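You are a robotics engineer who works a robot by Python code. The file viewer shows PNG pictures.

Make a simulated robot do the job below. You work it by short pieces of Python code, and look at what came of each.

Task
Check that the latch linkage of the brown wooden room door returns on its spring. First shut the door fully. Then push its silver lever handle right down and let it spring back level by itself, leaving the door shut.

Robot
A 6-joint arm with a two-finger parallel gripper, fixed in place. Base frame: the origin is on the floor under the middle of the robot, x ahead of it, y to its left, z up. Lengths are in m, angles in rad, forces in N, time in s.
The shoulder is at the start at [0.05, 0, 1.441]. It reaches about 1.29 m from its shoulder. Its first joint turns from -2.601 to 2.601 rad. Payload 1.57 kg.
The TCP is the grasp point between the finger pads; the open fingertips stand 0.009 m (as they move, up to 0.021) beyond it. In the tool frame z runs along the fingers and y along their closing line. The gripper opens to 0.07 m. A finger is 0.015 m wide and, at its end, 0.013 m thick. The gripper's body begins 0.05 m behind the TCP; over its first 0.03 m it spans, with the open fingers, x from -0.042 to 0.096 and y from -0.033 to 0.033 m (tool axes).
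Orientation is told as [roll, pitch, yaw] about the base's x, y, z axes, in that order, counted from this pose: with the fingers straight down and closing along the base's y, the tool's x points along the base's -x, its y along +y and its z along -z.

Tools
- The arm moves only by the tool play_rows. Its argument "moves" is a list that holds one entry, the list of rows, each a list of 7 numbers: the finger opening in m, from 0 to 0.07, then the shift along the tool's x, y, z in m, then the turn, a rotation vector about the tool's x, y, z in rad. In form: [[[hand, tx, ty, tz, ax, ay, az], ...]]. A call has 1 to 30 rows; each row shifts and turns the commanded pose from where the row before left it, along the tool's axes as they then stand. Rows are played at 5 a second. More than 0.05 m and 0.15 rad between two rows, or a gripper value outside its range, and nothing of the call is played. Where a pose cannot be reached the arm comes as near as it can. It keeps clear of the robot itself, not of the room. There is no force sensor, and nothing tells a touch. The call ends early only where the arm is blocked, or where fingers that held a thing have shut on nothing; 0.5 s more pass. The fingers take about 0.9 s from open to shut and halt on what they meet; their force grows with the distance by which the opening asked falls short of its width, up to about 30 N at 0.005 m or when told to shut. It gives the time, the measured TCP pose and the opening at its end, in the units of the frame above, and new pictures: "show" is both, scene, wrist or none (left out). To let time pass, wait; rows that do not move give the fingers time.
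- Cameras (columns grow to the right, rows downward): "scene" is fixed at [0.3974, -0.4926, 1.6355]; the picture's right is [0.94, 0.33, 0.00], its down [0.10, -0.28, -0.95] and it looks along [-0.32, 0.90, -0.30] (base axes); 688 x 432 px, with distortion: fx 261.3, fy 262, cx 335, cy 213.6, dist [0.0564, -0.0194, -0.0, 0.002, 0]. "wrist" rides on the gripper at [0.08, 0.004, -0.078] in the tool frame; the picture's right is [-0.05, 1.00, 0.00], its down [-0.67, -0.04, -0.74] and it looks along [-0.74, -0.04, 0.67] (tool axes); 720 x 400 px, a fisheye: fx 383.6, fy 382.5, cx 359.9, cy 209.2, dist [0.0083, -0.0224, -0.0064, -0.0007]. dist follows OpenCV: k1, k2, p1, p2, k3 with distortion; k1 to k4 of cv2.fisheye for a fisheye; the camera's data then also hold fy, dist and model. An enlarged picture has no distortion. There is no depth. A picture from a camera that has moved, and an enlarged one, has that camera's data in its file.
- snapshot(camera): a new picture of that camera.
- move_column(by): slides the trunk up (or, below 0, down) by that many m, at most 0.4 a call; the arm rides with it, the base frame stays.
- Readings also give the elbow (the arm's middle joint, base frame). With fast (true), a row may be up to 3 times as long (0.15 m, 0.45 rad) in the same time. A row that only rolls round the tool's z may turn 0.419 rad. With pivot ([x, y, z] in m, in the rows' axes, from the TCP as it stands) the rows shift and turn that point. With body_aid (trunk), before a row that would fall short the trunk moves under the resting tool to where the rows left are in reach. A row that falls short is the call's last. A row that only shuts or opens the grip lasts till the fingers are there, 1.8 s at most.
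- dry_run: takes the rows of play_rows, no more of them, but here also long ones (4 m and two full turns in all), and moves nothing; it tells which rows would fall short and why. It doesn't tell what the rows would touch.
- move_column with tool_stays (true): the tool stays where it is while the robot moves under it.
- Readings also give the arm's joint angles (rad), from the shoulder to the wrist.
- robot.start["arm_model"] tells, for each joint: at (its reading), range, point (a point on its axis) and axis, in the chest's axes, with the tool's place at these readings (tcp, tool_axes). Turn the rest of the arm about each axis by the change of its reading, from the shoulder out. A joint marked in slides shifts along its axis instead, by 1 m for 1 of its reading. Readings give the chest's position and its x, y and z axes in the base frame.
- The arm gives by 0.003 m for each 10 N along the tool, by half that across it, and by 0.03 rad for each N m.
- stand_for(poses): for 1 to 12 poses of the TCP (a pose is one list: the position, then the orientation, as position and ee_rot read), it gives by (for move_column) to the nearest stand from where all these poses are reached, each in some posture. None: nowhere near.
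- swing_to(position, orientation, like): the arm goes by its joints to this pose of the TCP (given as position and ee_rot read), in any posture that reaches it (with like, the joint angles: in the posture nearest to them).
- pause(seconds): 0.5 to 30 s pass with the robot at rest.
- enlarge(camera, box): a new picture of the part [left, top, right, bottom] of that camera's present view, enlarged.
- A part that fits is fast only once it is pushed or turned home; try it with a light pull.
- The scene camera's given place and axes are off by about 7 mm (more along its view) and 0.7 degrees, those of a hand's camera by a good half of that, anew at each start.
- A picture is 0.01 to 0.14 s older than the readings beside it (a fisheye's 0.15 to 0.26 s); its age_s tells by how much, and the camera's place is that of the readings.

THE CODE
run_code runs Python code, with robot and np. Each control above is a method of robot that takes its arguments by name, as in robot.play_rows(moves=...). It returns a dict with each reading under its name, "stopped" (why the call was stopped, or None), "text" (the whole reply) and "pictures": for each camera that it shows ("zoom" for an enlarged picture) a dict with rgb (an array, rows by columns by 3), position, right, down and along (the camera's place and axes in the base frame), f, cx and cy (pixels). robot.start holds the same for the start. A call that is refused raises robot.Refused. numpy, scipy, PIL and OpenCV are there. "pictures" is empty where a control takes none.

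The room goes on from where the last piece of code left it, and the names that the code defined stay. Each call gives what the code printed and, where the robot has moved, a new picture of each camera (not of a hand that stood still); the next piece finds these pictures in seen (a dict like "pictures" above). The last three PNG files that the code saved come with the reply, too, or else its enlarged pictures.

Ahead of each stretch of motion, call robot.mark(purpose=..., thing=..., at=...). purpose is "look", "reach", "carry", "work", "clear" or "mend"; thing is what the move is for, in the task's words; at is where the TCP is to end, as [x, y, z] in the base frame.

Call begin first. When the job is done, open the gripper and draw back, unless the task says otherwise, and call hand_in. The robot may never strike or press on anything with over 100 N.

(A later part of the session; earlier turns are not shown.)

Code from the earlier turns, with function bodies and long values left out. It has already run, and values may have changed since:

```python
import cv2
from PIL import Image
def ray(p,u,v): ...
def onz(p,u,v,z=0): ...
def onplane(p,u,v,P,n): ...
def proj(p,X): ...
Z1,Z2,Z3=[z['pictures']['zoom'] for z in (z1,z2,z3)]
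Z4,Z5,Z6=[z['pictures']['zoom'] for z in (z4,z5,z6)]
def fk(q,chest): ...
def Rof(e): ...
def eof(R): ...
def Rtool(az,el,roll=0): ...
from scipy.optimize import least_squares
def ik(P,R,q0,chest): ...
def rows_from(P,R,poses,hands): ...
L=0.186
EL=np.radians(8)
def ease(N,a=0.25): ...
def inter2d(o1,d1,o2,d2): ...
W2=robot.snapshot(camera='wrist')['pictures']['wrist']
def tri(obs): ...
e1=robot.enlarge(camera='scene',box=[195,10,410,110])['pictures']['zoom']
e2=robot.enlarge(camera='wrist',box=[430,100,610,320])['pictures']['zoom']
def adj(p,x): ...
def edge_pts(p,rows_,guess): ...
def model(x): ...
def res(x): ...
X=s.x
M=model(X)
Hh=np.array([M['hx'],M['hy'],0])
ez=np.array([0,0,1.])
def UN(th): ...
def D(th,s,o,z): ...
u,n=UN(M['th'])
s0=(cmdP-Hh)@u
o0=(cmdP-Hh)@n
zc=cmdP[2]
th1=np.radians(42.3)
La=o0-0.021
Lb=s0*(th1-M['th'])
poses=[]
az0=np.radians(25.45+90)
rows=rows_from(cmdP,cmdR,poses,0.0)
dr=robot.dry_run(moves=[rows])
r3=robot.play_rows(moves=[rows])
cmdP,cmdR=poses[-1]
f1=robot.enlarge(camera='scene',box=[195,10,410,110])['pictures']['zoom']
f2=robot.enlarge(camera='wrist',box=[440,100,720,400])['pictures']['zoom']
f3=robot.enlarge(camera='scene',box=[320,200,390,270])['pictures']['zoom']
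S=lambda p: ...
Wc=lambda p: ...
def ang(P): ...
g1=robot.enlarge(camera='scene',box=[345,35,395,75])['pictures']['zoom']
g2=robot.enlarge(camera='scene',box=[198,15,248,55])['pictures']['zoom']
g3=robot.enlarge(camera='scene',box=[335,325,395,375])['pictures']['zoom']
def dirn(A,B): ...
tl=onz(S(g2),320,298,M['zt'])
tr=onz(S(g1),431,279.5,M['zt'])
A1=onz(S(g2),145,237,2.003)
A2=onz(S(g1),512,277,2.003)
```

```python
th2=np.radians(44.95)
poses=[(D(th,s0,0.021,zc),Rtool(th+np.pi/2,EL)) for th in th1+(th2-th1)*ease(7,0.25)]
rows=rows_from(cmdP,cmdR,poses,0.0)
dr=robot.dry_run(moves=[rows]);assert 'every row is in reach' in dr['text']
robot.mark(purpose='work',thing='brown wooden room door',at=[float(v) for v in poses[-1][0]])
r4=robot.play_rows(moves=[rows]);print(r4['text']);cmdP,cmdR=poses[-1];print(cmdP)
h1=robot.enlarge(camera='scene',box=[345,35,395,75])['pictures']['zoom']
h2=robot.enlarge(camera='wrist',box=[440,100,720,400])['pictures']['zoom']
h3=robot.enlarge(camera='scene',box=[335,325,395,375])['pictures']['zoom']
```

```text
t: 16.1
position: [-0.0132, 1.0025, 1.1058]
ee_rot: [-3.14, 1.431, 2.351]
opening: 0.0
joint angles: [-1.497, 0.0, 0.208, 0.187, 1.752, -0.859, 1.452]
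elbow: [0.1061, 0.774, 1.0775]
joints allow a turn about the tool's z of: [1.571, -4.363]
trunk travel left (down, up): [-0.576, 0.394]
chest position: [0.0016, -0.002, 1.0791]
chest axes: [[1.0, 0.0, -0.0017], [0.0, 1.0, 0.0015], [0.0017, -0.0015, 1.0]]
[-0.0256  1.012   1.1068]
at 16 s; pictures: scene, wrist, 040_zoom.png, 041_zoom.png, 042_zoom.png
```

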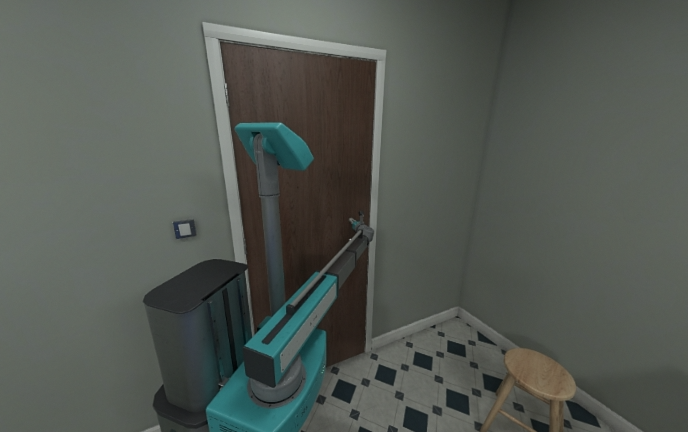

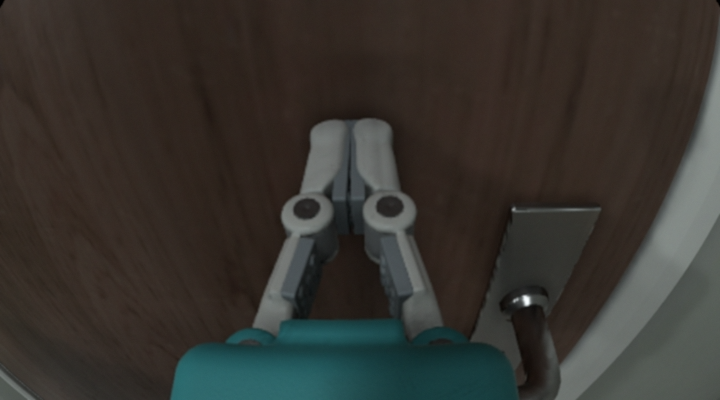

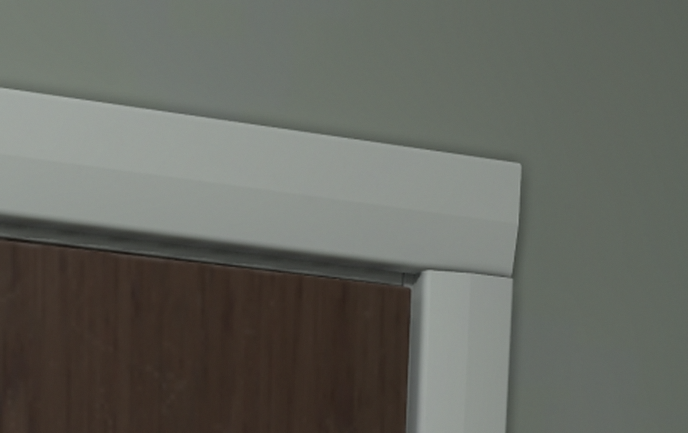

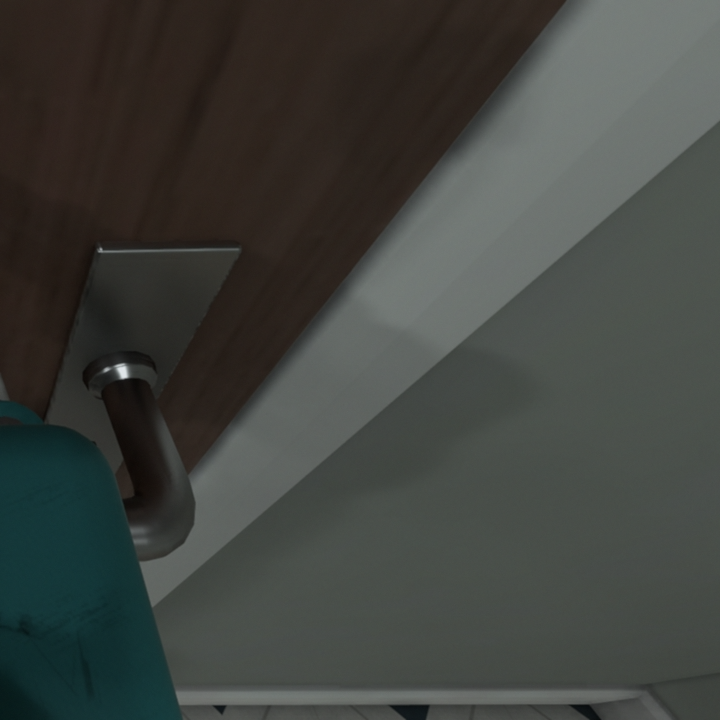

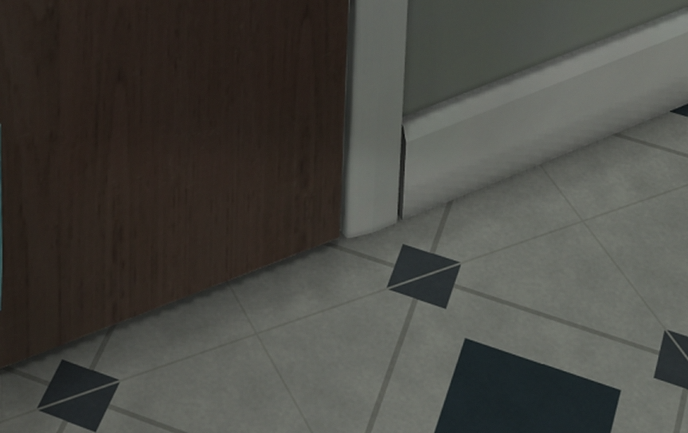

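```python
tw=np.radians(44.5)
def rect(p,th,o,srange,zrange,res=0.0005):
    ss=np.arange(srange[0],srange[1],res);zs=np.arange(zrange[1],zrange[0],-res)
    u,n=UN(th);G=Hh+ss[None,:,None]*u+o*n+zs[:,None,None]*ez
    uv=proj(p,G.reshape(-1,3)).reshape(len(zs),len(ss),2).astype(np.float32)
    return cv2.remap(p['rgb'],uv[...,0],uv[...,1],cv2.INTER_CUBIC)
k1=robot.enlarge(camera='scene',box=[195,10,305,80])['pictures']['zoom']
k2=robot.enlarge(camera='scene',box=[285,20,395,90])['pictures']['zoom']
I=np.hstack([rect(S(k1),tw,0,(-0.08,0.34),(1.96,2.08)),rect(S(k2),tw,0,(0.34,0.88),(1.96,2.08))])
I2=np.clip(I.astype(float)*1.8,0,255).astype(np.uint8)
Image.fromarray(I2).resize((1400,900),Image.BICUBIC).save('top.png')
J=np.hstack([rect(S(k1),tw,0,(-0.08,0.04),(1.95,2.07),0.0002),rect(S(k2),tw,0,(0.75,0.87),(1.95,2.07),0.0002)])
Image.fromarray(np.clip(J.astype(float)*1.8,0,255).astype(np.uint8)).save('corners.png')
k3=robot.enlarge(camera='wrist',box=[540,260,660,380])['pictures']['zoom']
Image.fromarray(np.clip(k3['rgb'].astype(float)*2,0,255).astype(np.uint8)).save('latch.png')
print(k3['age_s'],ang(onz(S(h1),411,288,M['zt'])),ang(onz(S(h3),343,238,M['zb'])))
print(ik(cmdP,cmdR,r4['joint angles'],r3['chest position']))
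```

```text
0.174 (np.float64(43.67300827548695), np.float64(0.7835532937041055)) (np.float64(43.835144101663204), np.float64(0.7897490075340683))
(array([-1.5086,  0.    ,  0.2018,  0.2018,  1.7529, -0.8549,  1.4507]), np.float64(0.0005385465093605823))
at 16 s; pictures: top.png, corners.png, latch.png
```

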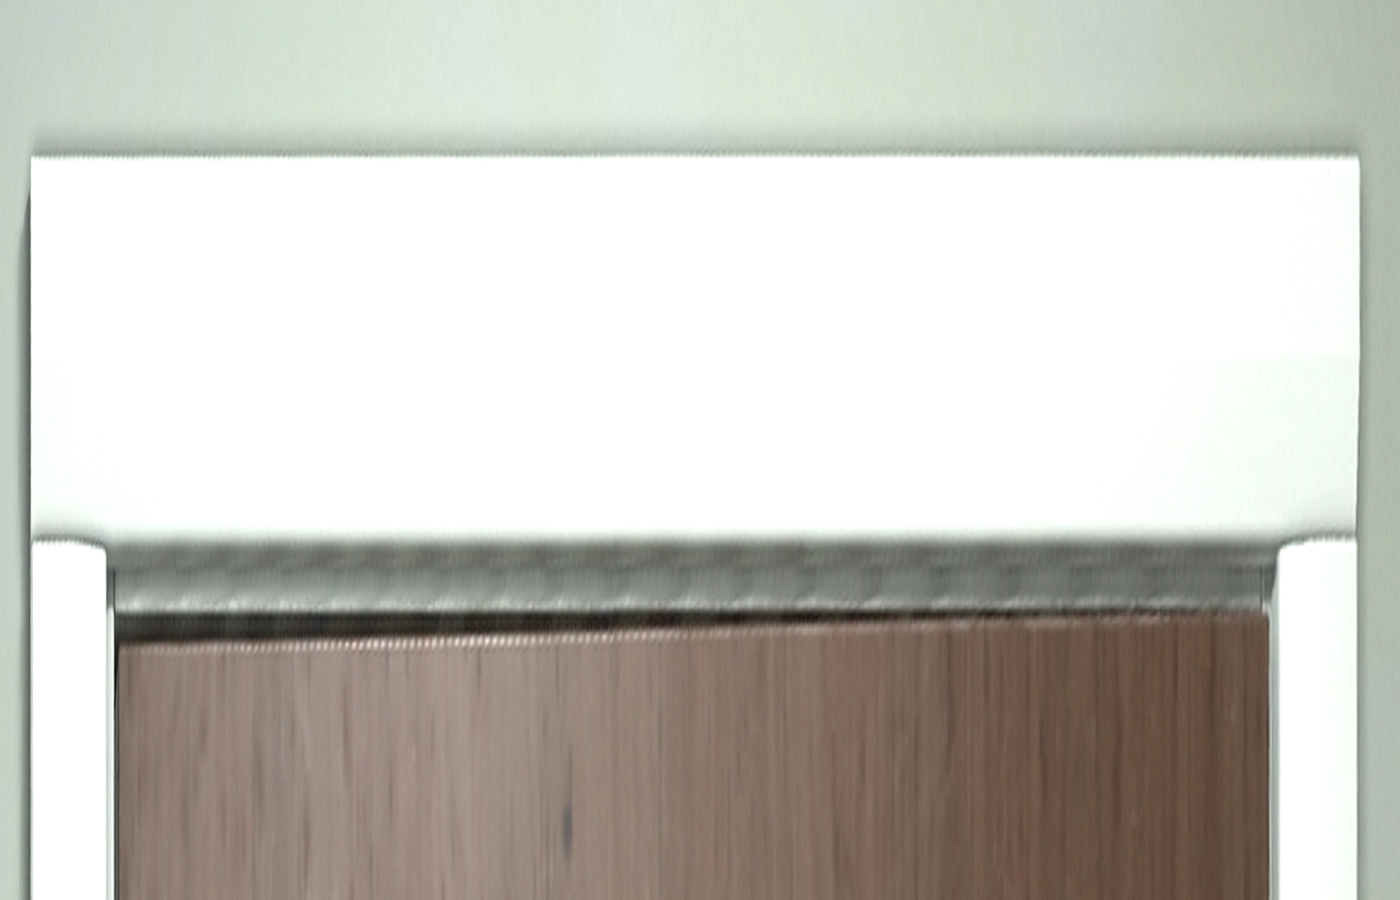

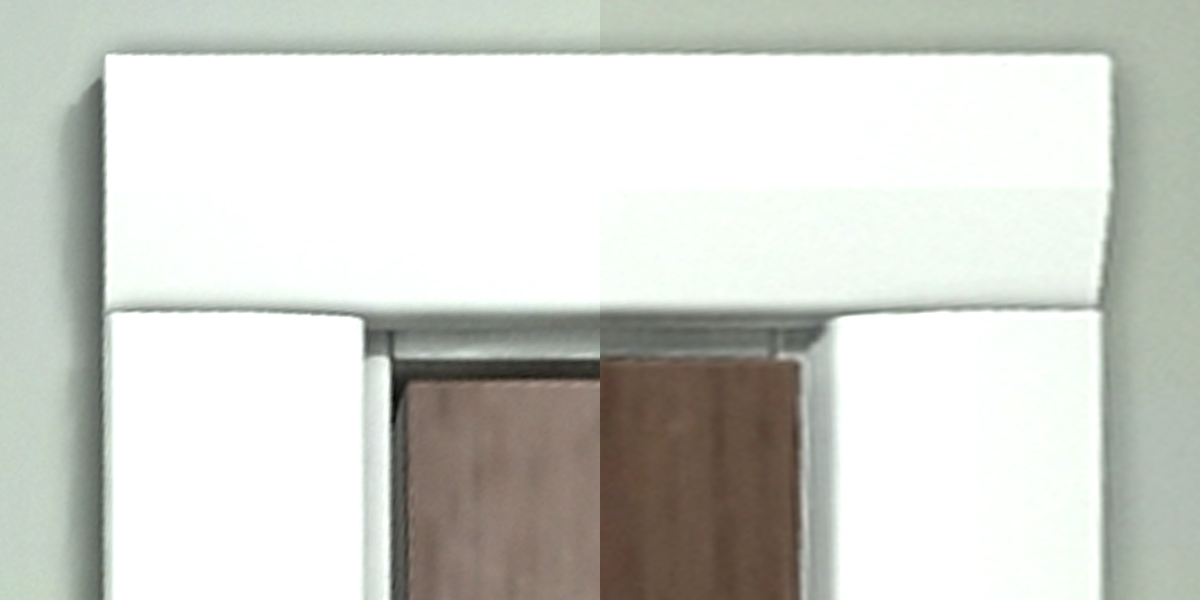

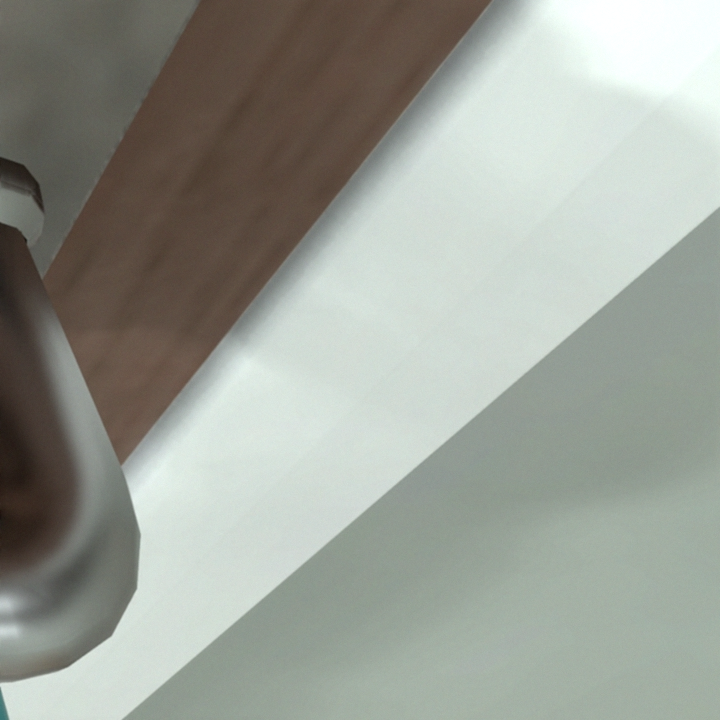

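```python
m3=robot.enlarge(camera='scene',box=[320,200,390,270])['pictures']['zoom']
Image.fromarray(np.clip(np.hstack([f3['rgb'],m3['rgb']]).astype(float)*1.7,0,255).astype(np.uint8)).save('cmp.png')
sn=robot.snapshot(camera='wrist');print(sn['text'])
```

```text
taken
at 16 s; pictures: cmp.png
```

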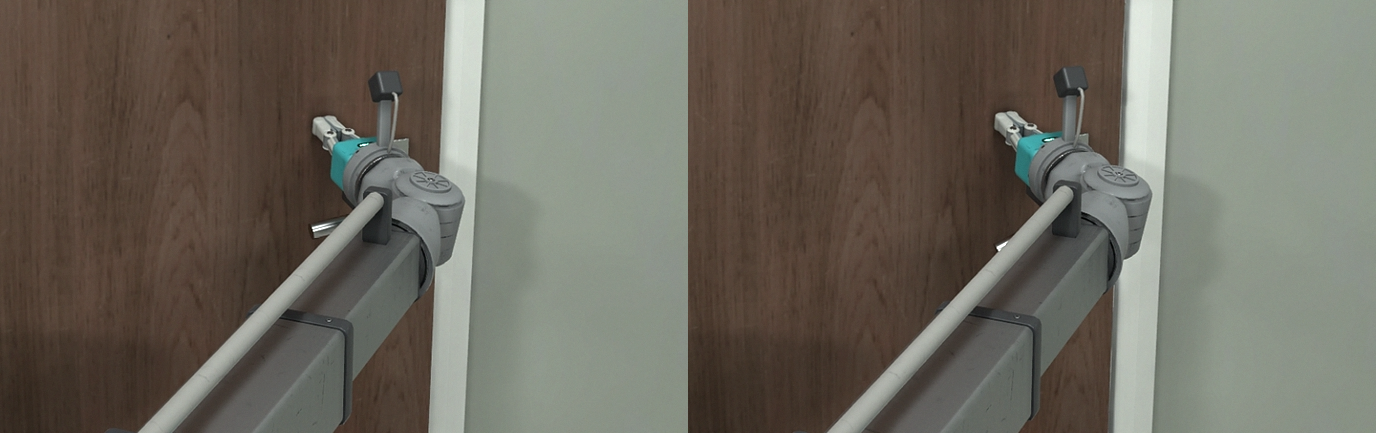

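```python
th3=th2+0.005/s0
poses=[(D(th,s0,0.021,zc),cmdR) for th in th2+(th3-th2)*np.array([.5,1])]
rows=rows_from(cmdP,cmdR,poses,0.0)
robot.mark(purpose='work',thing='brown wooden room door',at=[float(v) for v in poses[-1][0]])
r5=robot.play_rows(moves=[rows]);print(r5['text']);cmdP,cmdR=poses[-1];print(cmdP,(np.array(r5['position'])-cmdP)@UN(tw)[1])
i1=robot.enlarge(camera='scene',box=[345,35,395,75])['pictures']['zoom']
i2=robot.enlarge(camera='wrist',box=[440,100,720,400])['pictures']['zoom']
i3=robot.enlarge(camera='scene',box=[320,200,390,270])['pictures']['zoom']
```

```text
t: 16.7
position: [-0.0133, 1.0026, 1.1058]
ee_rot: [-3.136, 1.433, 2.357]
opening: 0.0
joint angles: [-1.499, 0.0, 0.209, 0.187, 1.749, -0.859, 1.456]
elbow: [0.1062, 0.7755, 1.0776]
joints allow a turn about the tool's z of: [1.571, -4.363]
trunk travel left (down, up): [-0.576, 0.394]
chest position: [0.002, -0.0025, 1.0791]
chest axes: [[1.0, 0.0, -0.0022], [0.0, 1.0, 0.002], [0.0022, -0.002, 1.0]]
[-0.0291  1.0156  1.1068] 0.020338999762132333
at 17 s; pictures: scene, wrist, 050_zoom.png, 051_zoom.png, 052_zoom.png
```

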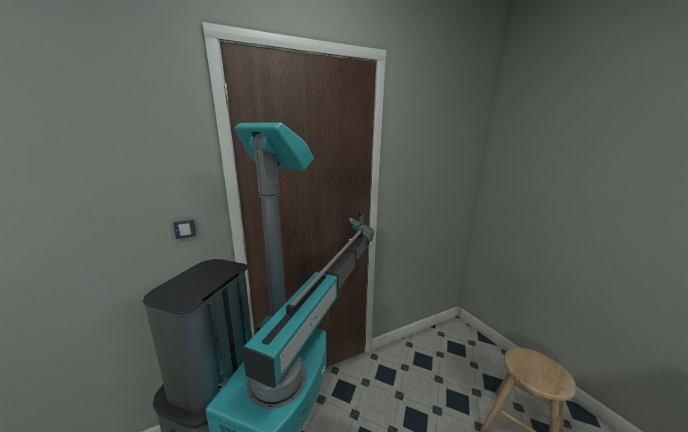

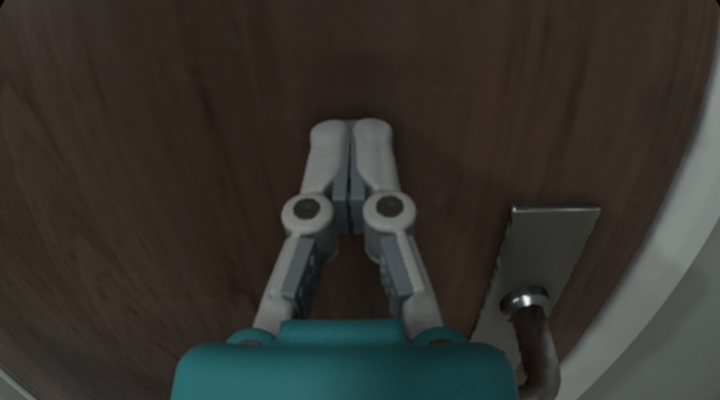

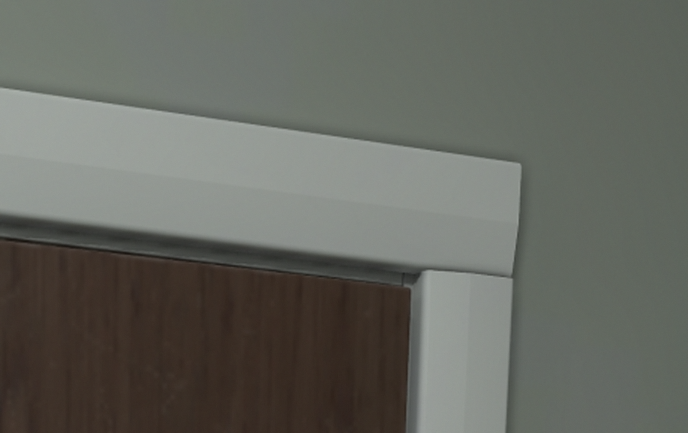

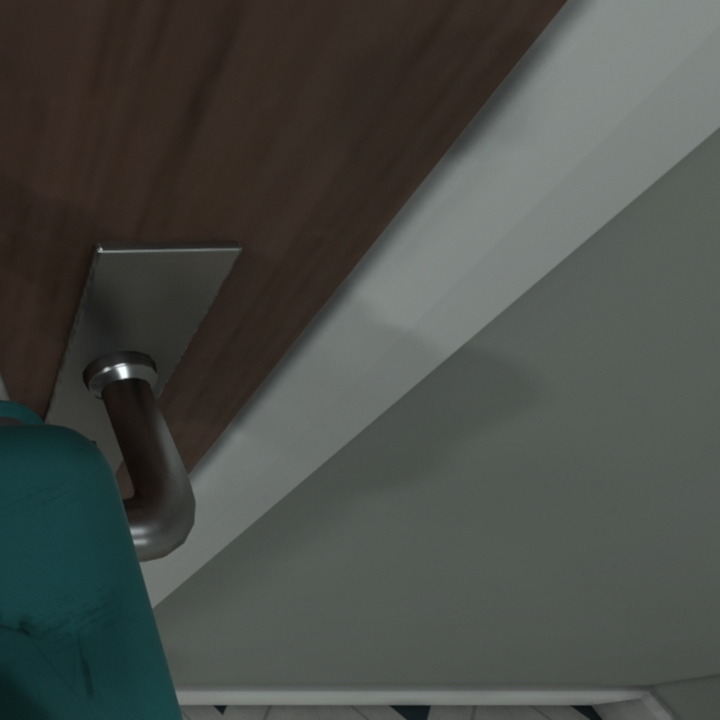

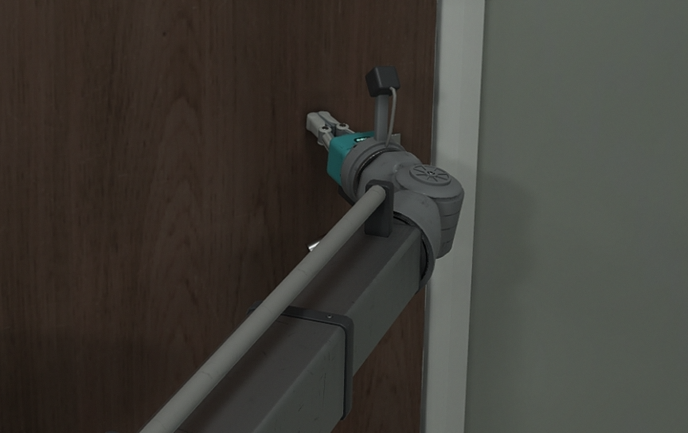

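```python
thd=np.radians(43.6)
u,n=UN(thd);Pn=np.array(r5['position']);print((Pn-Hh)@u,(Pn-Hh)@n)
SR=0.7235;ZR=1.022
Pt=D(thd,0.6385,0.054,zc);ROLL=np.radians(-26);AZ=np.radians(134.6)
poses=[]
azc=th2+np.pi/2
for s_ in ease(10,0.2):
    w=np.clip((s_-0.45)/0.55,0,1)
    lat=((Pt-cmdP)@u)*u
    poses.append((cmdP+(Pt-cmdP-lat)*s_+lat*w,Rtool(azc+(AZ-azc)*w,EL,ROLL*w)))
rows=rows_from(cmdP,cmdR,poses,0.0)
dr=robot.dry_run(moves=[rows]);assert 'every row is in reach' in dr['text']
robot.mark(purpose='reach',thing='silver lever handle',at=[float(Pt[0]),float(Pt[1]),1.045])
r6=robot.play_rows(moves=[rows]);print(r6['text']);cmdP,cmdR=poses[-1];print(cmdP)
W6=robot.snapshot(camera='wrist')['pictures']['wrist']
j1=robot.enlarge(camera='scene',box=[345,35,395,75])['pictures']['zoom']
j2=robot.enlarge(camera='wrist',box=[400,100,700,400])['pictures']['zoom']
j3=robot.enlarge(camera='scene',box=[320,200,390,270])['pictures']['zoom']
```

```text
0.6466049350897232 0.02112658354953583
t: 19.2
position: [0.0039, 0.9736, 1.1054]
ee_rot: [1.876, 1.098, 1.049]
opening: 0.0
joint angles: [-1.473, 0.0, 0.194, 0.173, 1.749, -0.883, 1.004]
elbow: [0.1235, 0.7425, 1.0781]
joints allow a turn about the tool's z of: [1.92, -4.014]
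trunk travel left (down, up): [-0.576, 0.394]
chest position: [-0.0004, 0.0007, 1.0796]
chest axes: [[1.0, 0.0, 0.0001], [0.0, 1.0, 0.0], [-0.0001, 0.0, 1.0]]
[0.0035 0.9732 1.1068]
at 19 s; pictures: scene, wrist, 057_zoom.png, 058_zoom.png, 059_zoom.png
```

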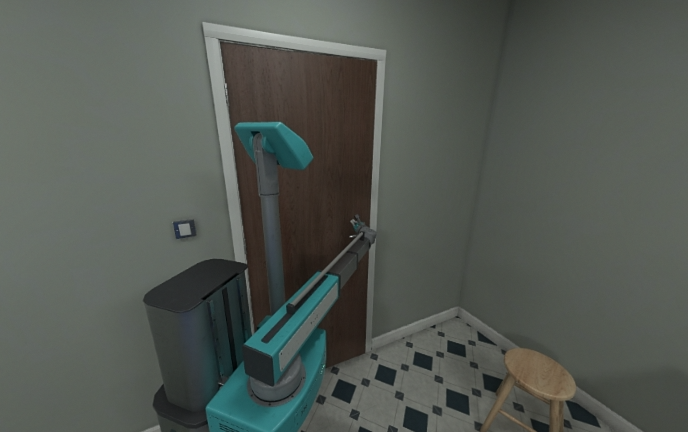

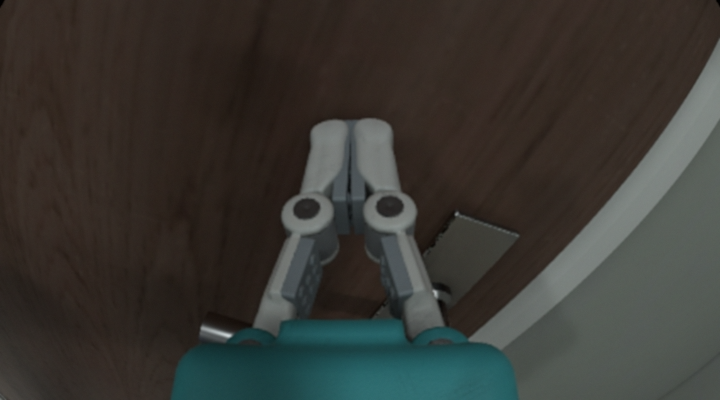

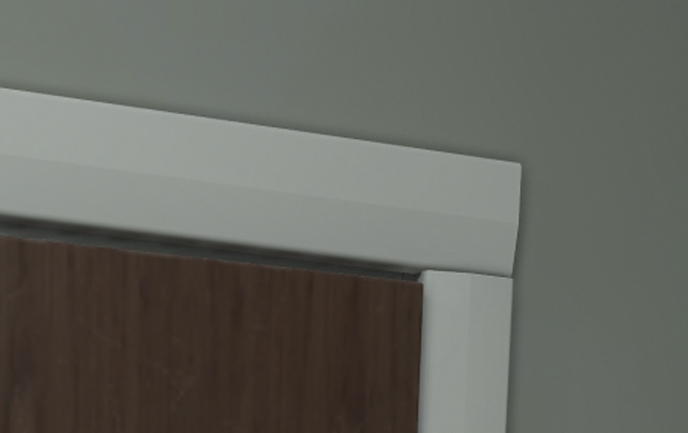

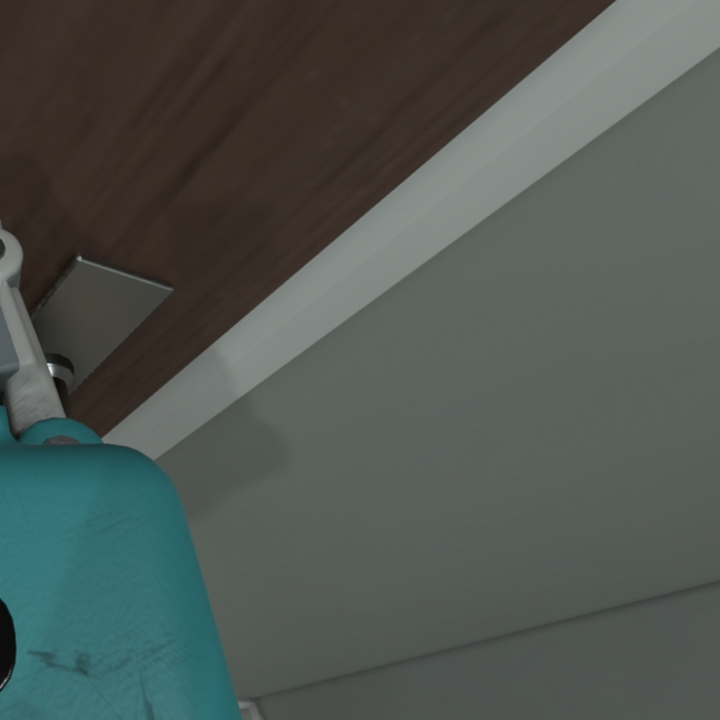

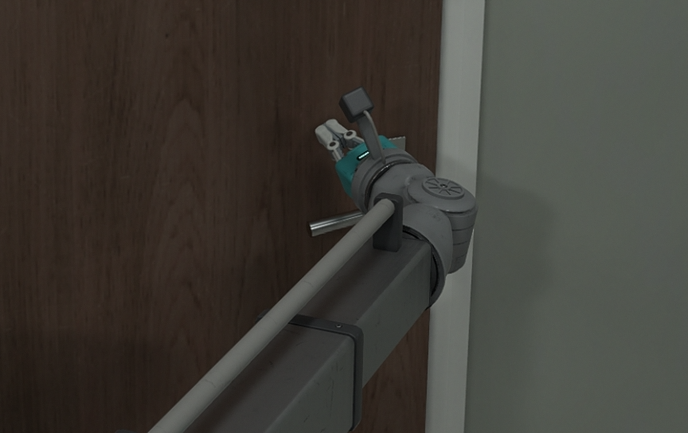

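```python
def dc(P,th):
    u,n=UN(th);return np.array([(P-Hh)@u,(P-Hh)@n,P[2]])
print(ang(onz(S(j1),423,283,M['zt'])))
for p,uvs in [(f2,[(97,244),(239,243)]),(i2,[(97,248),(242,248)]),(j2,[(77,257),(173,290)])]:
    print([np.round(ang(onz(Wc(p),*uv,M['zr']+M['pt'])),4) for uv in uvs])
thd=np.radians(42.8)
T,e=tri([(Wc(W6),(203,325)),(S(j3),(310,229.5))]);print(dc(T,thd),e, dc(onz(Wc(W6),203,325,ZR),thd))
print('tcp',dc(np.array(r6['position']),thd))
for nm,uv in [('elbow',(393,231)),('bend',(298,234)),('tip',(198,245))]:
    print(nm,dc(onz(S(Z4),*uv,ZR),M['th']),dc(onplane(S(Z4),*uv,D(M['th'],0,0.059,0),UN(M['th'])[1]),M['th']))
for uv in [(320,295),(350,294),(380,294),(440,291),(490,289)]: print(dc(onz(Wc(W2),*uv,ZR),M['th']))
```

```text
(np.float64(42.87708610609543), np.float64(0.7835480863531658))
[array([42.0497,  0.7034]), array([41.9553,  0.743 ])]
[array([43.4027,  0.7034]), array([43.3268,  0.7433])]
[array([42.5126,  0.7019]), array([42.4641,  0.7417])]
[0.6083 0.0506 1.0182] [0.0013431999481596808, 0.0013431999481596454] [0.6074 0.0517 1.022 ]
tcp [0.6398 0.0451 1.1054]
elbow [0.722  0.0598 1.022 ] [0.7222 0.059  1.0216]
bend [0.6671 0.0581 1.022 ] [0.6669 0.059  1.0224]
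tip [0.6078 0.0664 1.022 ] [0.6093 0.059  1.0184]
[0.6222 0.0589 1.022 ]
[0.6369 0.0584 1.022 ]
[0.6515 0.0588 1.022 ]
[0.6809 0.0582 1.022 ]
[0.7065 0.0588 1.022 ]
at 19 s; pictures: none, as the robot has not moved
```

```python
robot.mark(purpose='work',thing='silver lever handle',at=[float(cmdP[0]),float(cmdP[1]),float(cmdP[2]-0.112)])
r7=robot.move_column(by=-0.112);print(r7['text']);cmdP=cmdP+[0,0,-0.112];print(cmdP)
W7=robot.snapshot(camera='wrist')['pictures']['wrist']
l1=robot.enlarge(camera='scene',box=[345,35,395,75])['pictures']['zoom']
l2=robot.enlarge(camera='wrist',box=[180,0,720,330])['pictures']['zoom']
l3=robot.enlarge(camera='scene',box=[320,200,390,270])['pictures']['zoom']
```

```text
t: 21.0
position: [0.004, 0.974, 0.9952]
ee_rot: [1.879, 1.098, 1.052]
opening: 0.0
joint angles: [-1.473, 0.0, 0.194, 0.173, 1.749, -0.883, 1.004]
elbow: [0.1244, 0.745, 0.9682]
trunk travel left (down, up): [-0.464, 0.506]
chest position: [0.0006, -0.001, 0.9679]
chest axes: [[1.0, 0.0, 0.0002], [0.0, 1.0, 0.0002], [-0.0002, -0.0002, 1.0]]
[0.0035 0.9732 0.9948]
at 21 s; pictures: scene, wrist, 063_zoom.png, 064_zoom.png, 065_zoom.png
```

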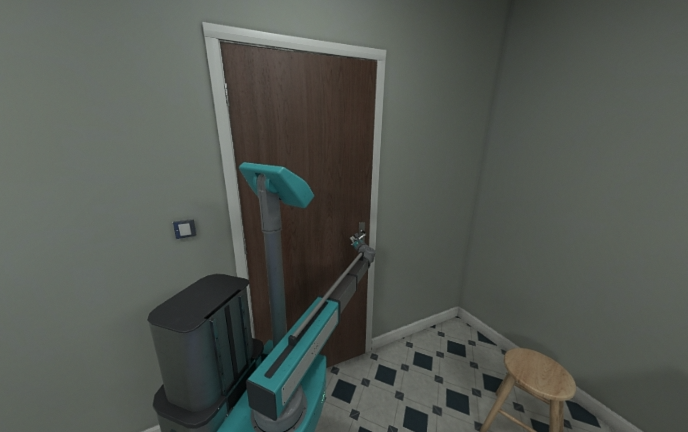

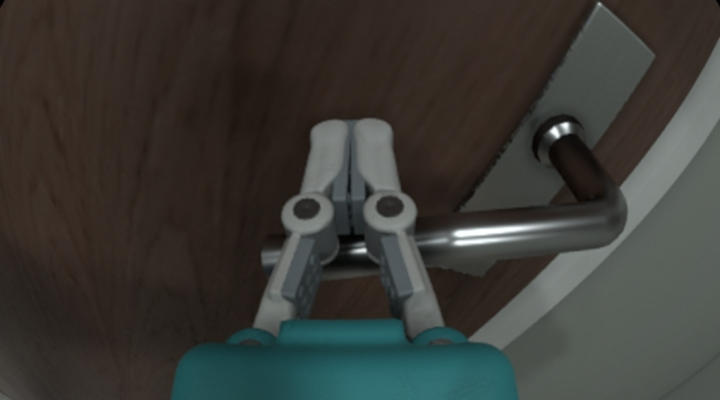

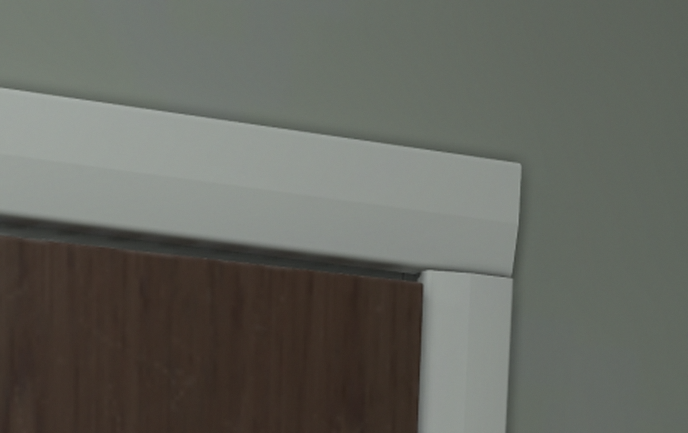

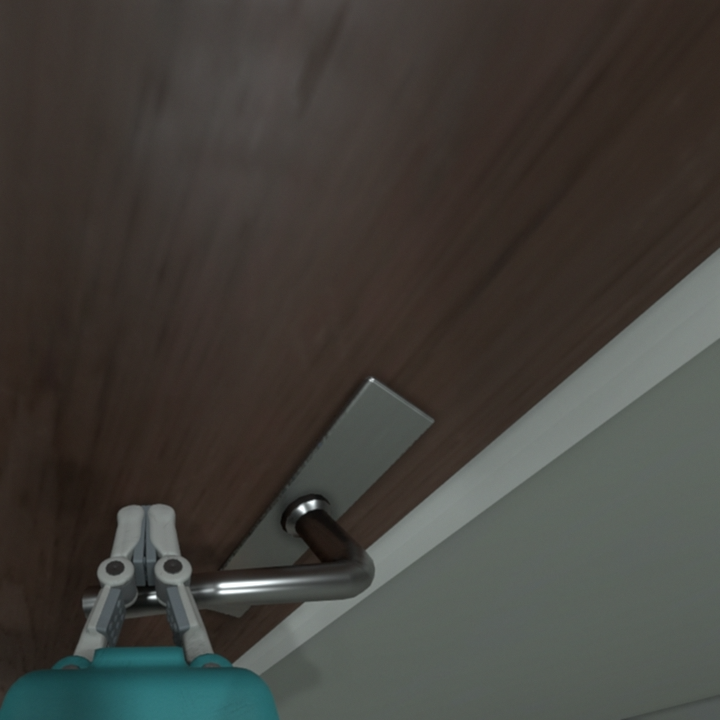

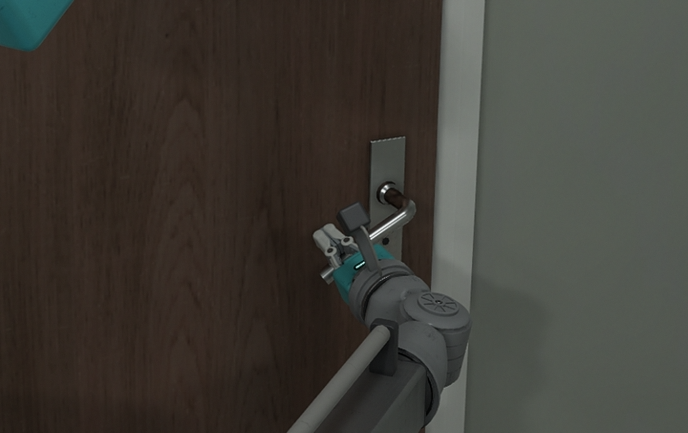

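```python
def lever_angle(p,uv,th):
    P=dc(onplane(p,*uv,D(th,0,0.059,0),UN(th)[1]),th)
    return np.degrees(np.arctan2(ZR-P[2],SR-P[0]))-1.8,np.hypot(ZR-P[2],SR-P[0])
print(lever_angle(S(l3),(325,278),thd),lever_angle(S(j3),(310,229.5),thd))
nn=UN(np.radians(43.7))[1]
poses=[(cmdP-nn*0.025*s_,cmdR) for s_ in ease(6,0.25)]
rows=rows_from(cmdP,cmdR,poses,0.0)
dr=robot.dry_run(moves=[rows]);assert 'every row is in reach' in dr['text'],dr['text']
robot.mark(purpose='work',thing='brown wooden room door',at=[float(v) for v in poses[-1][0]])
r8=robot.play_rows(moves=[rows]);print(r8['text']);cmdP,cmdR=poses[-1];print(cmdP,(np.array(r8['position'])-cmdP)@nn)
W8=robot.snapshot(camera='wrist')['pictures']['wrist']
def topgap(name):
    k1=robot.enlarge(camera='scene',box=[195,10,305,80])['pictures']['zoom']
    k2=robot.enlarge(camera='scene',box=[285,20,395,90])['pictures']['zoom']
    I=np.hstack([rect(S(k1),tw,0,(-0.08,0.34),(1.975,2.02)),rect(S(k2),tw,0,(0.34,0.88),(1.975,2.02))])
    I=cv2.resize(I,(1200,340),interpolation=cv2.INTER_CUBIC)
    J=np.hstack([rect(S(k1),tw,0,(-0.08,0.04),(1.96,2.02),0.0002)[:300,:600],rect(S(k2),tw,0,(0.75,0.87),(1.96,2.02),0.0002)[:300,:600]])
    Image.fromarray(np.clip(np.vstack([I,J]).astype(float)*1.5,0,255).astype(np.uint8)).save(name)
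topgap('gap8.png')
o1=robot.enlarge(camera='scene',box=[345,35,395,75])['pictures']['zoom'];Image.fromarray(o1['rgb']).save('o1.png')
o3=robot.enlarge(camera='scene',box=[320,200,390,270])['pictures']['zoom'];Image.fromarray(o3['rgb']).save('o3.png')
```

```text
(np.float64(27.456412136404655), np.float64(0.11496760113332737)) (np.float64(-1.462682021669043), np.float64(0.11807870990901799))
t: 22.5
position: [-0.0129, 0.9919, 0.9945]
ee_rot: [1.876, 1.099, 1.048]
opening: 0.0
joint angles: [-1.494, 0.0, 0.201, 0.18, 1.752, -0.86, 1.0]
elbow: [0.111, 0.762, 0.9688]
joints allow a turn about the tool's z of: [1.92, -4.014]
trunk travel left (down, up): [-0.464, 0.506]
chest position: [0.0007, -0.0011, 0.9679]
chest axes: [[1.0, 0.0, 0.0001], [0.0, 1.0, 0.0004], [-0.0001, -0.0004, 1.0]]
[-0.0138  0.9913  0.9948] 0.00015288081737845243
at 22 s; pictures: scene, wrist, gap8.png, o1.png, o3.png
```

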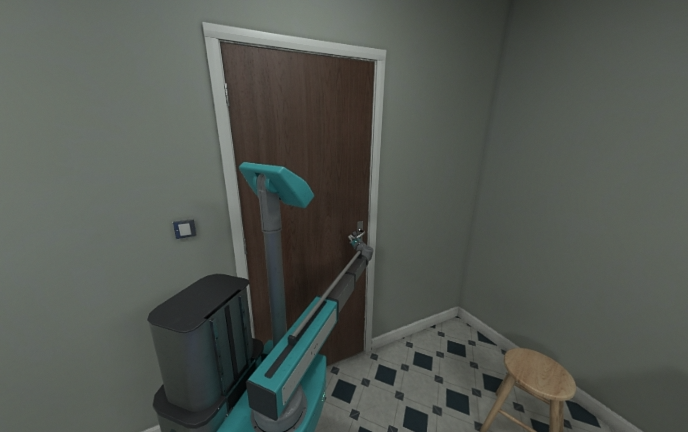

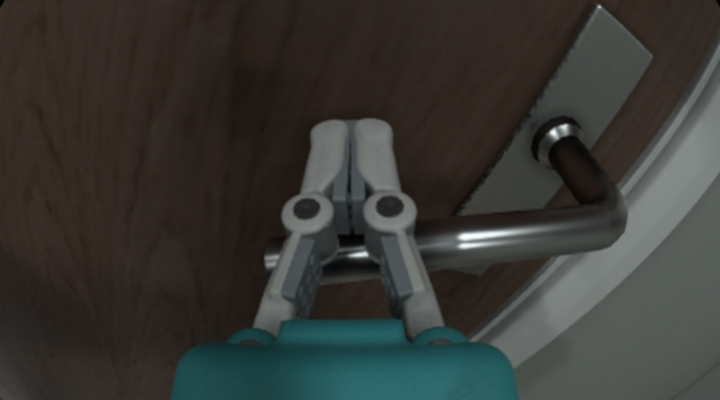

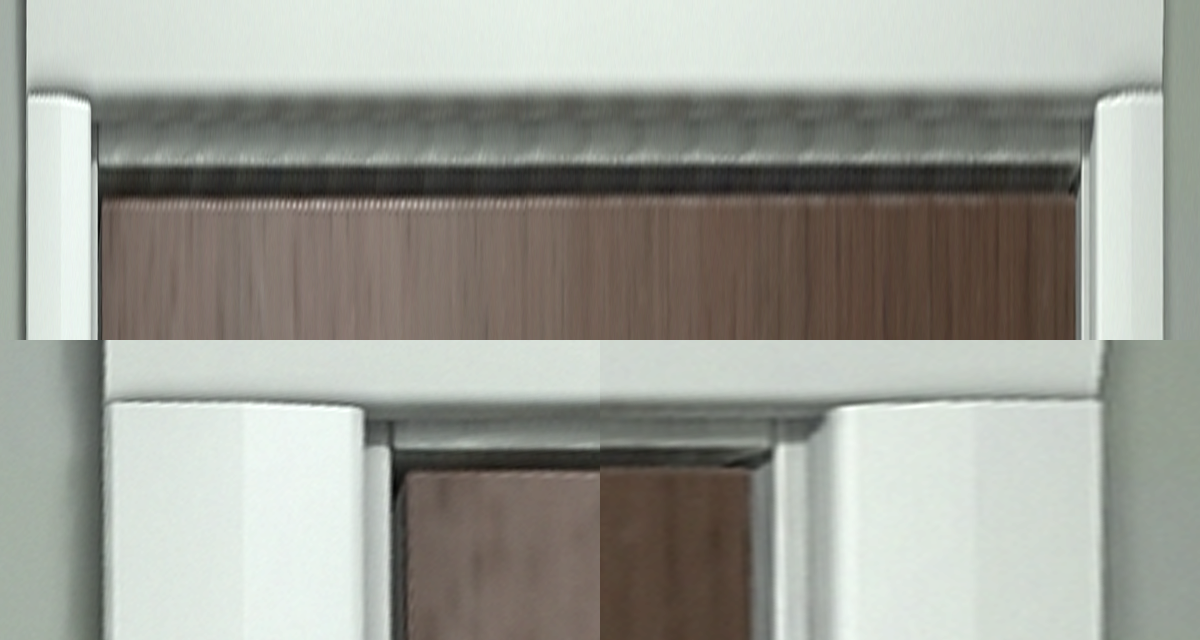

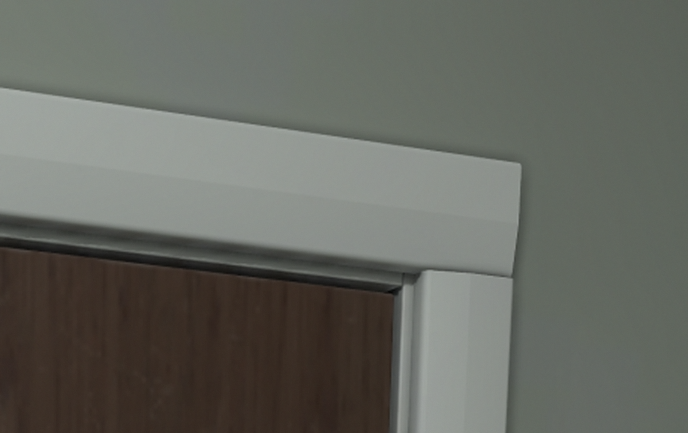

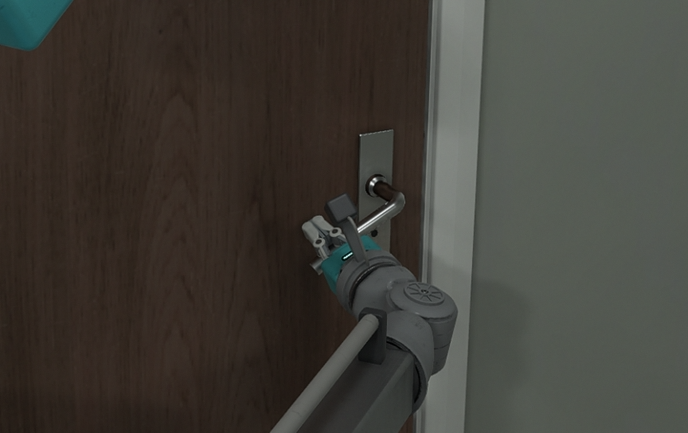

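```python
from scipy.optimize import brentq
print(ang(onz(S(o1),393,294,M['zt'])))
TH=np.radians(44.8);u,n=UN(TH)
zW=cmdP[2]-L*np.sin(EL);hh=0.0145
def lpose(al,rho,cz,roll):
    C=D(TH,SR-rho*np.cos(al),0.058,ZR-rho*np.sin(al))
    def mk(el):
        R=Rtool(AZ,el,roll);return C-R@np.array([-hh,0,cz]),R
    el=brentq(lambda e:mk(e)[0][2]-L*np.sin(e)-zW,-0.9,0.9);return mk(el)
s=least_squares(lambda x:(lpose(x[0],x[1],x[2],ROLL)[0]-cmdP)*1000,[0.5,0.087,-0.017]);al0,rho0,cz0=s.x;print(np.degrees(al0),rho0,cz0,s.fun)
al1=np.radians(-4)
ss=ease(8,0.25)
czs=cz0-np.array([0.002,0.0035,0.0045,0.0055,0.0062,0.0068,0.007,0.007])
poses=[lpose(al0+(al1-al0)*s_,rho0,c,ROLL*(1-s_)) for s_,c in zip(ss,czs)]
for p,r in poses: print(dc(p,TH),np.degrees(np.arcsin(r[2,2])).round(1))
rows=rows_from(cmdP,cmdR,poses,0.0)
A=np.array(rows);print(np.linalg.norm(A[:,4:],axis=1).max())
dr=robot.dry_run(moves=[rows]);assert 'every row is in reach' in dr['text'],dr['text']
robot.mark(purpose='work',thing='silver lever handle',at=[float(v) for v in poses[-1][0]])
r9=robot.play_rows(moves=[rows]);print(r9['text']);cmdP,cmdR=poses[-1];print(cmdP)
W9=robot.snapshot(camera='wrist')['pictures']['wrist']
topgap('gap9.png')
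p1=robot.enlarge(camera='scene',box=[345,35,395,75])['pictures']['zoom'];Image.fromarray(p1['rgb']).save('p1.png')
p3=robot.enlarge(camera='scene',box=[320,200,390,270])['pictures']['zoom'];Image.fromarray(p3['rgb']).save('p3.png')
```

```text
(np.float64(44.6971865840669), np.float64(0.7821425113556358))
28.135817829487358 0.09014089319135711 -0.017598450258690685 [-0.  0.  0.]
[0.637  0.0406 0.9973] 8.8
[0.6351 0.0398 1.0043] 11.0
[0.6332 0.0399 1.0138] 13.9
[0.6322 0.04   1.0234] 17.0
[0.6319 0.0406 1.0331] 20.2
[0.6323 0.0413 1.0428] 23.4
[0.6332 0.0422 1.0499] 25.8
[0.6336 0.0425 1.0523] 26.6
0.09418796999244786
t: 24.3
position: [-0.0167, 0.9896, 1.0511]
ee_rot: [3.137, 1.109, 2.348]
opening: 0.0
joint angles: [-1.511, 0.0, 0.206, 0.187, 2.159, -0.93, 1.19]
elbow: [0.0967, 0.7699, 0.9677]
joints allow a turn about the tool's z of: [1.745, -4.189]
trunk travel left (down, up): [-0.464, 0.506]
chest position: [0.0008, -0.0006, 0.9679]
chest axes: [[1.0, 0.0, 0.0], [0.0, 1.0, -0.0002], [0.0, 0.0002, 1.0]]
[-0.0166  0.9883  1.0523]
at 24 s; pictures: scene, wrist, gap9.png, p1.png, p3.png
```

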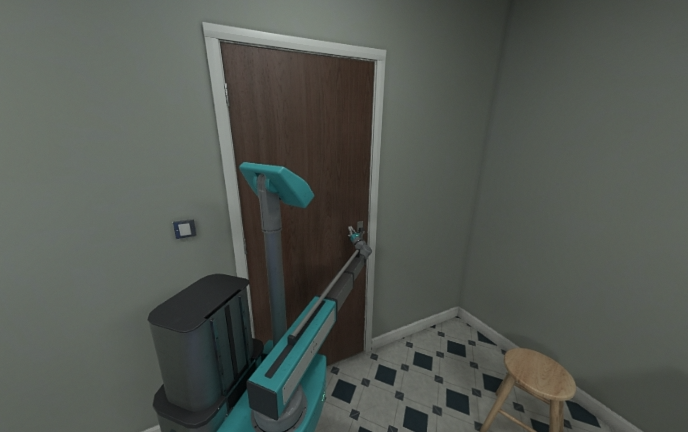

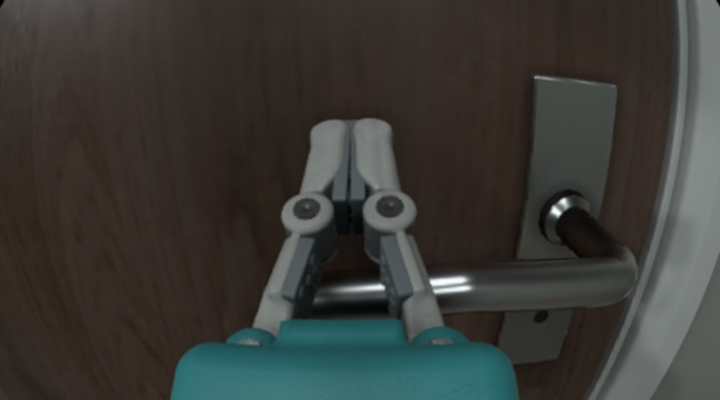

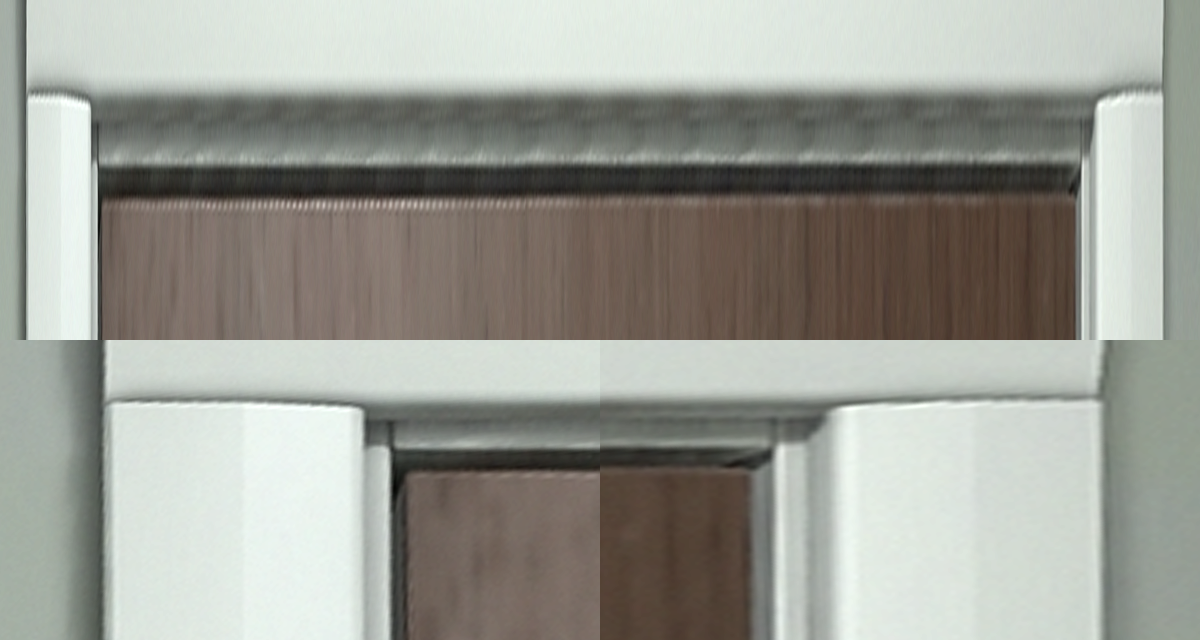

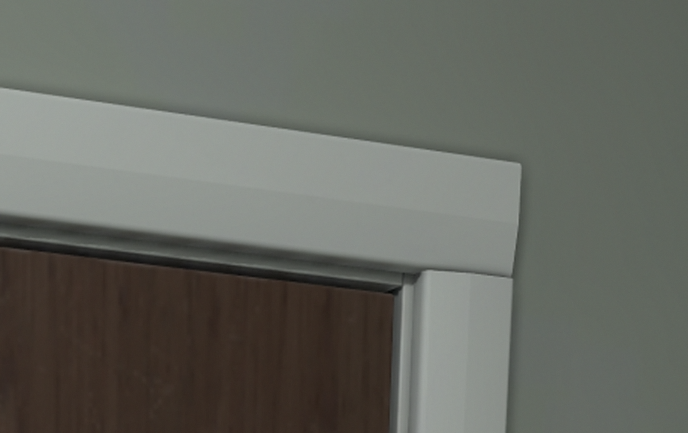

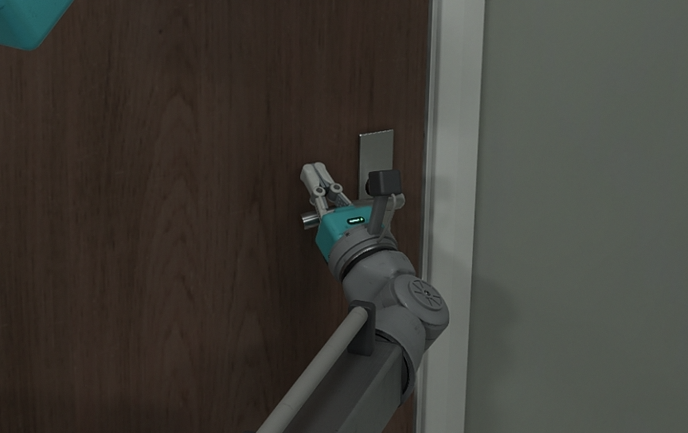

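```python
print('lever now',lever_angle(S(p3),(303,221.5),TH))
def feel(r):
    d=cmdR.T@(np.array(r['position'])-cmdP)
    return d,r['chest axes'][1][2]
al2=np.radians(32);ss=ease(10,0.2)
poses=[]
for s_ in ss:
    al=al1+(al2-al1)*s_
    cz=np.interp(np.degrees(al),[-4,1,32],[czs[-1],-0.014,-0.015])
    poses.append(lpose(al,rho0+0.002*s_,cz,-max(al,0)))
rows=rows_from(cmdP,cmdR,poses,0.0)
dr=robot.dry_run(moves=[rows]);assert 'every row is in reach' in dr['text'],dr['text']
RHO=rho0+0.002
robot.mark(purpose='work',thing='silver lever handle',at=[float(v) for v in lpose(np.radians(42),RHO,-0.016,-np.radians(42))[0]])
r10=robot.play_rows(moves=[rows]);cmdP,cmdR=poses[-1];al=32;cz=-0.015
d,tl=feel(r10);print(al,d,tl,r10['stopped'])
while d[0]<0.0025 and tl<0.0009 and al<44 and not r10['stopped']:
    al+=4;cz-=0.0003
    poses=[lpose(np.radians(al),RHO,cz,-np.radians(al))]
    r10=robot.play_rows(moves=[rows_from(cmdP,cmdR,poses,0.0)]);cmdP,cmdR=poses[-1]
    d,tl=feel(r10);print(al,d,tl,r10['stopped'])
print(r10['text'])
W10=robot.snapshot(camera='wrist')['pictures']['wrist']
q1=robot.enlarge(camera='scene',box=[345,35,395,75])['pictures']['zoom']
q3=robot.enlarge(camera='scene',box=[320,200,390,270])['pictures']['zoom']
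```

```text
lever now (np.float64(-1.5421093336185931), np.float64(0.117038295400904))
32 [ 0.0006 -0.0004 -0.0001] 0.0005 None
36 [ 0.0006 -0.0018  0.0011] 0.0005 None
40 [-0.0001 -0.0025 -0.0011] 0.0005 None
44 [ 0.0046 -0.003  -0.0008] 0.0025 None
t: 28.3
position: [-0.0105, 0.9939, 0.9696]
ee_rot: [1.56, 0.796, 0.77]
opening: 0.0
joint angles: [-1.489, 0.0, 0.202, 0.183, 1.559, -0.86, 0.806]
elbow: [0.1117, 0.7641, 0.9682]
joints allow a turn about the tool's z of: [2.094, -3.665]
trunk travel left (down, up): [-0.464, 0.506]
chest position: [0.0002, -0.0013, 0.9695]
chest axes: [[1.0, 0.0, 0.0006], [0.0, 1.0, 0.0025], [-0.0006, -0.0025, 1.0]]
at 28 s; pictures: scene, wrist, 089_zoom.png, 090_zoom.png
```

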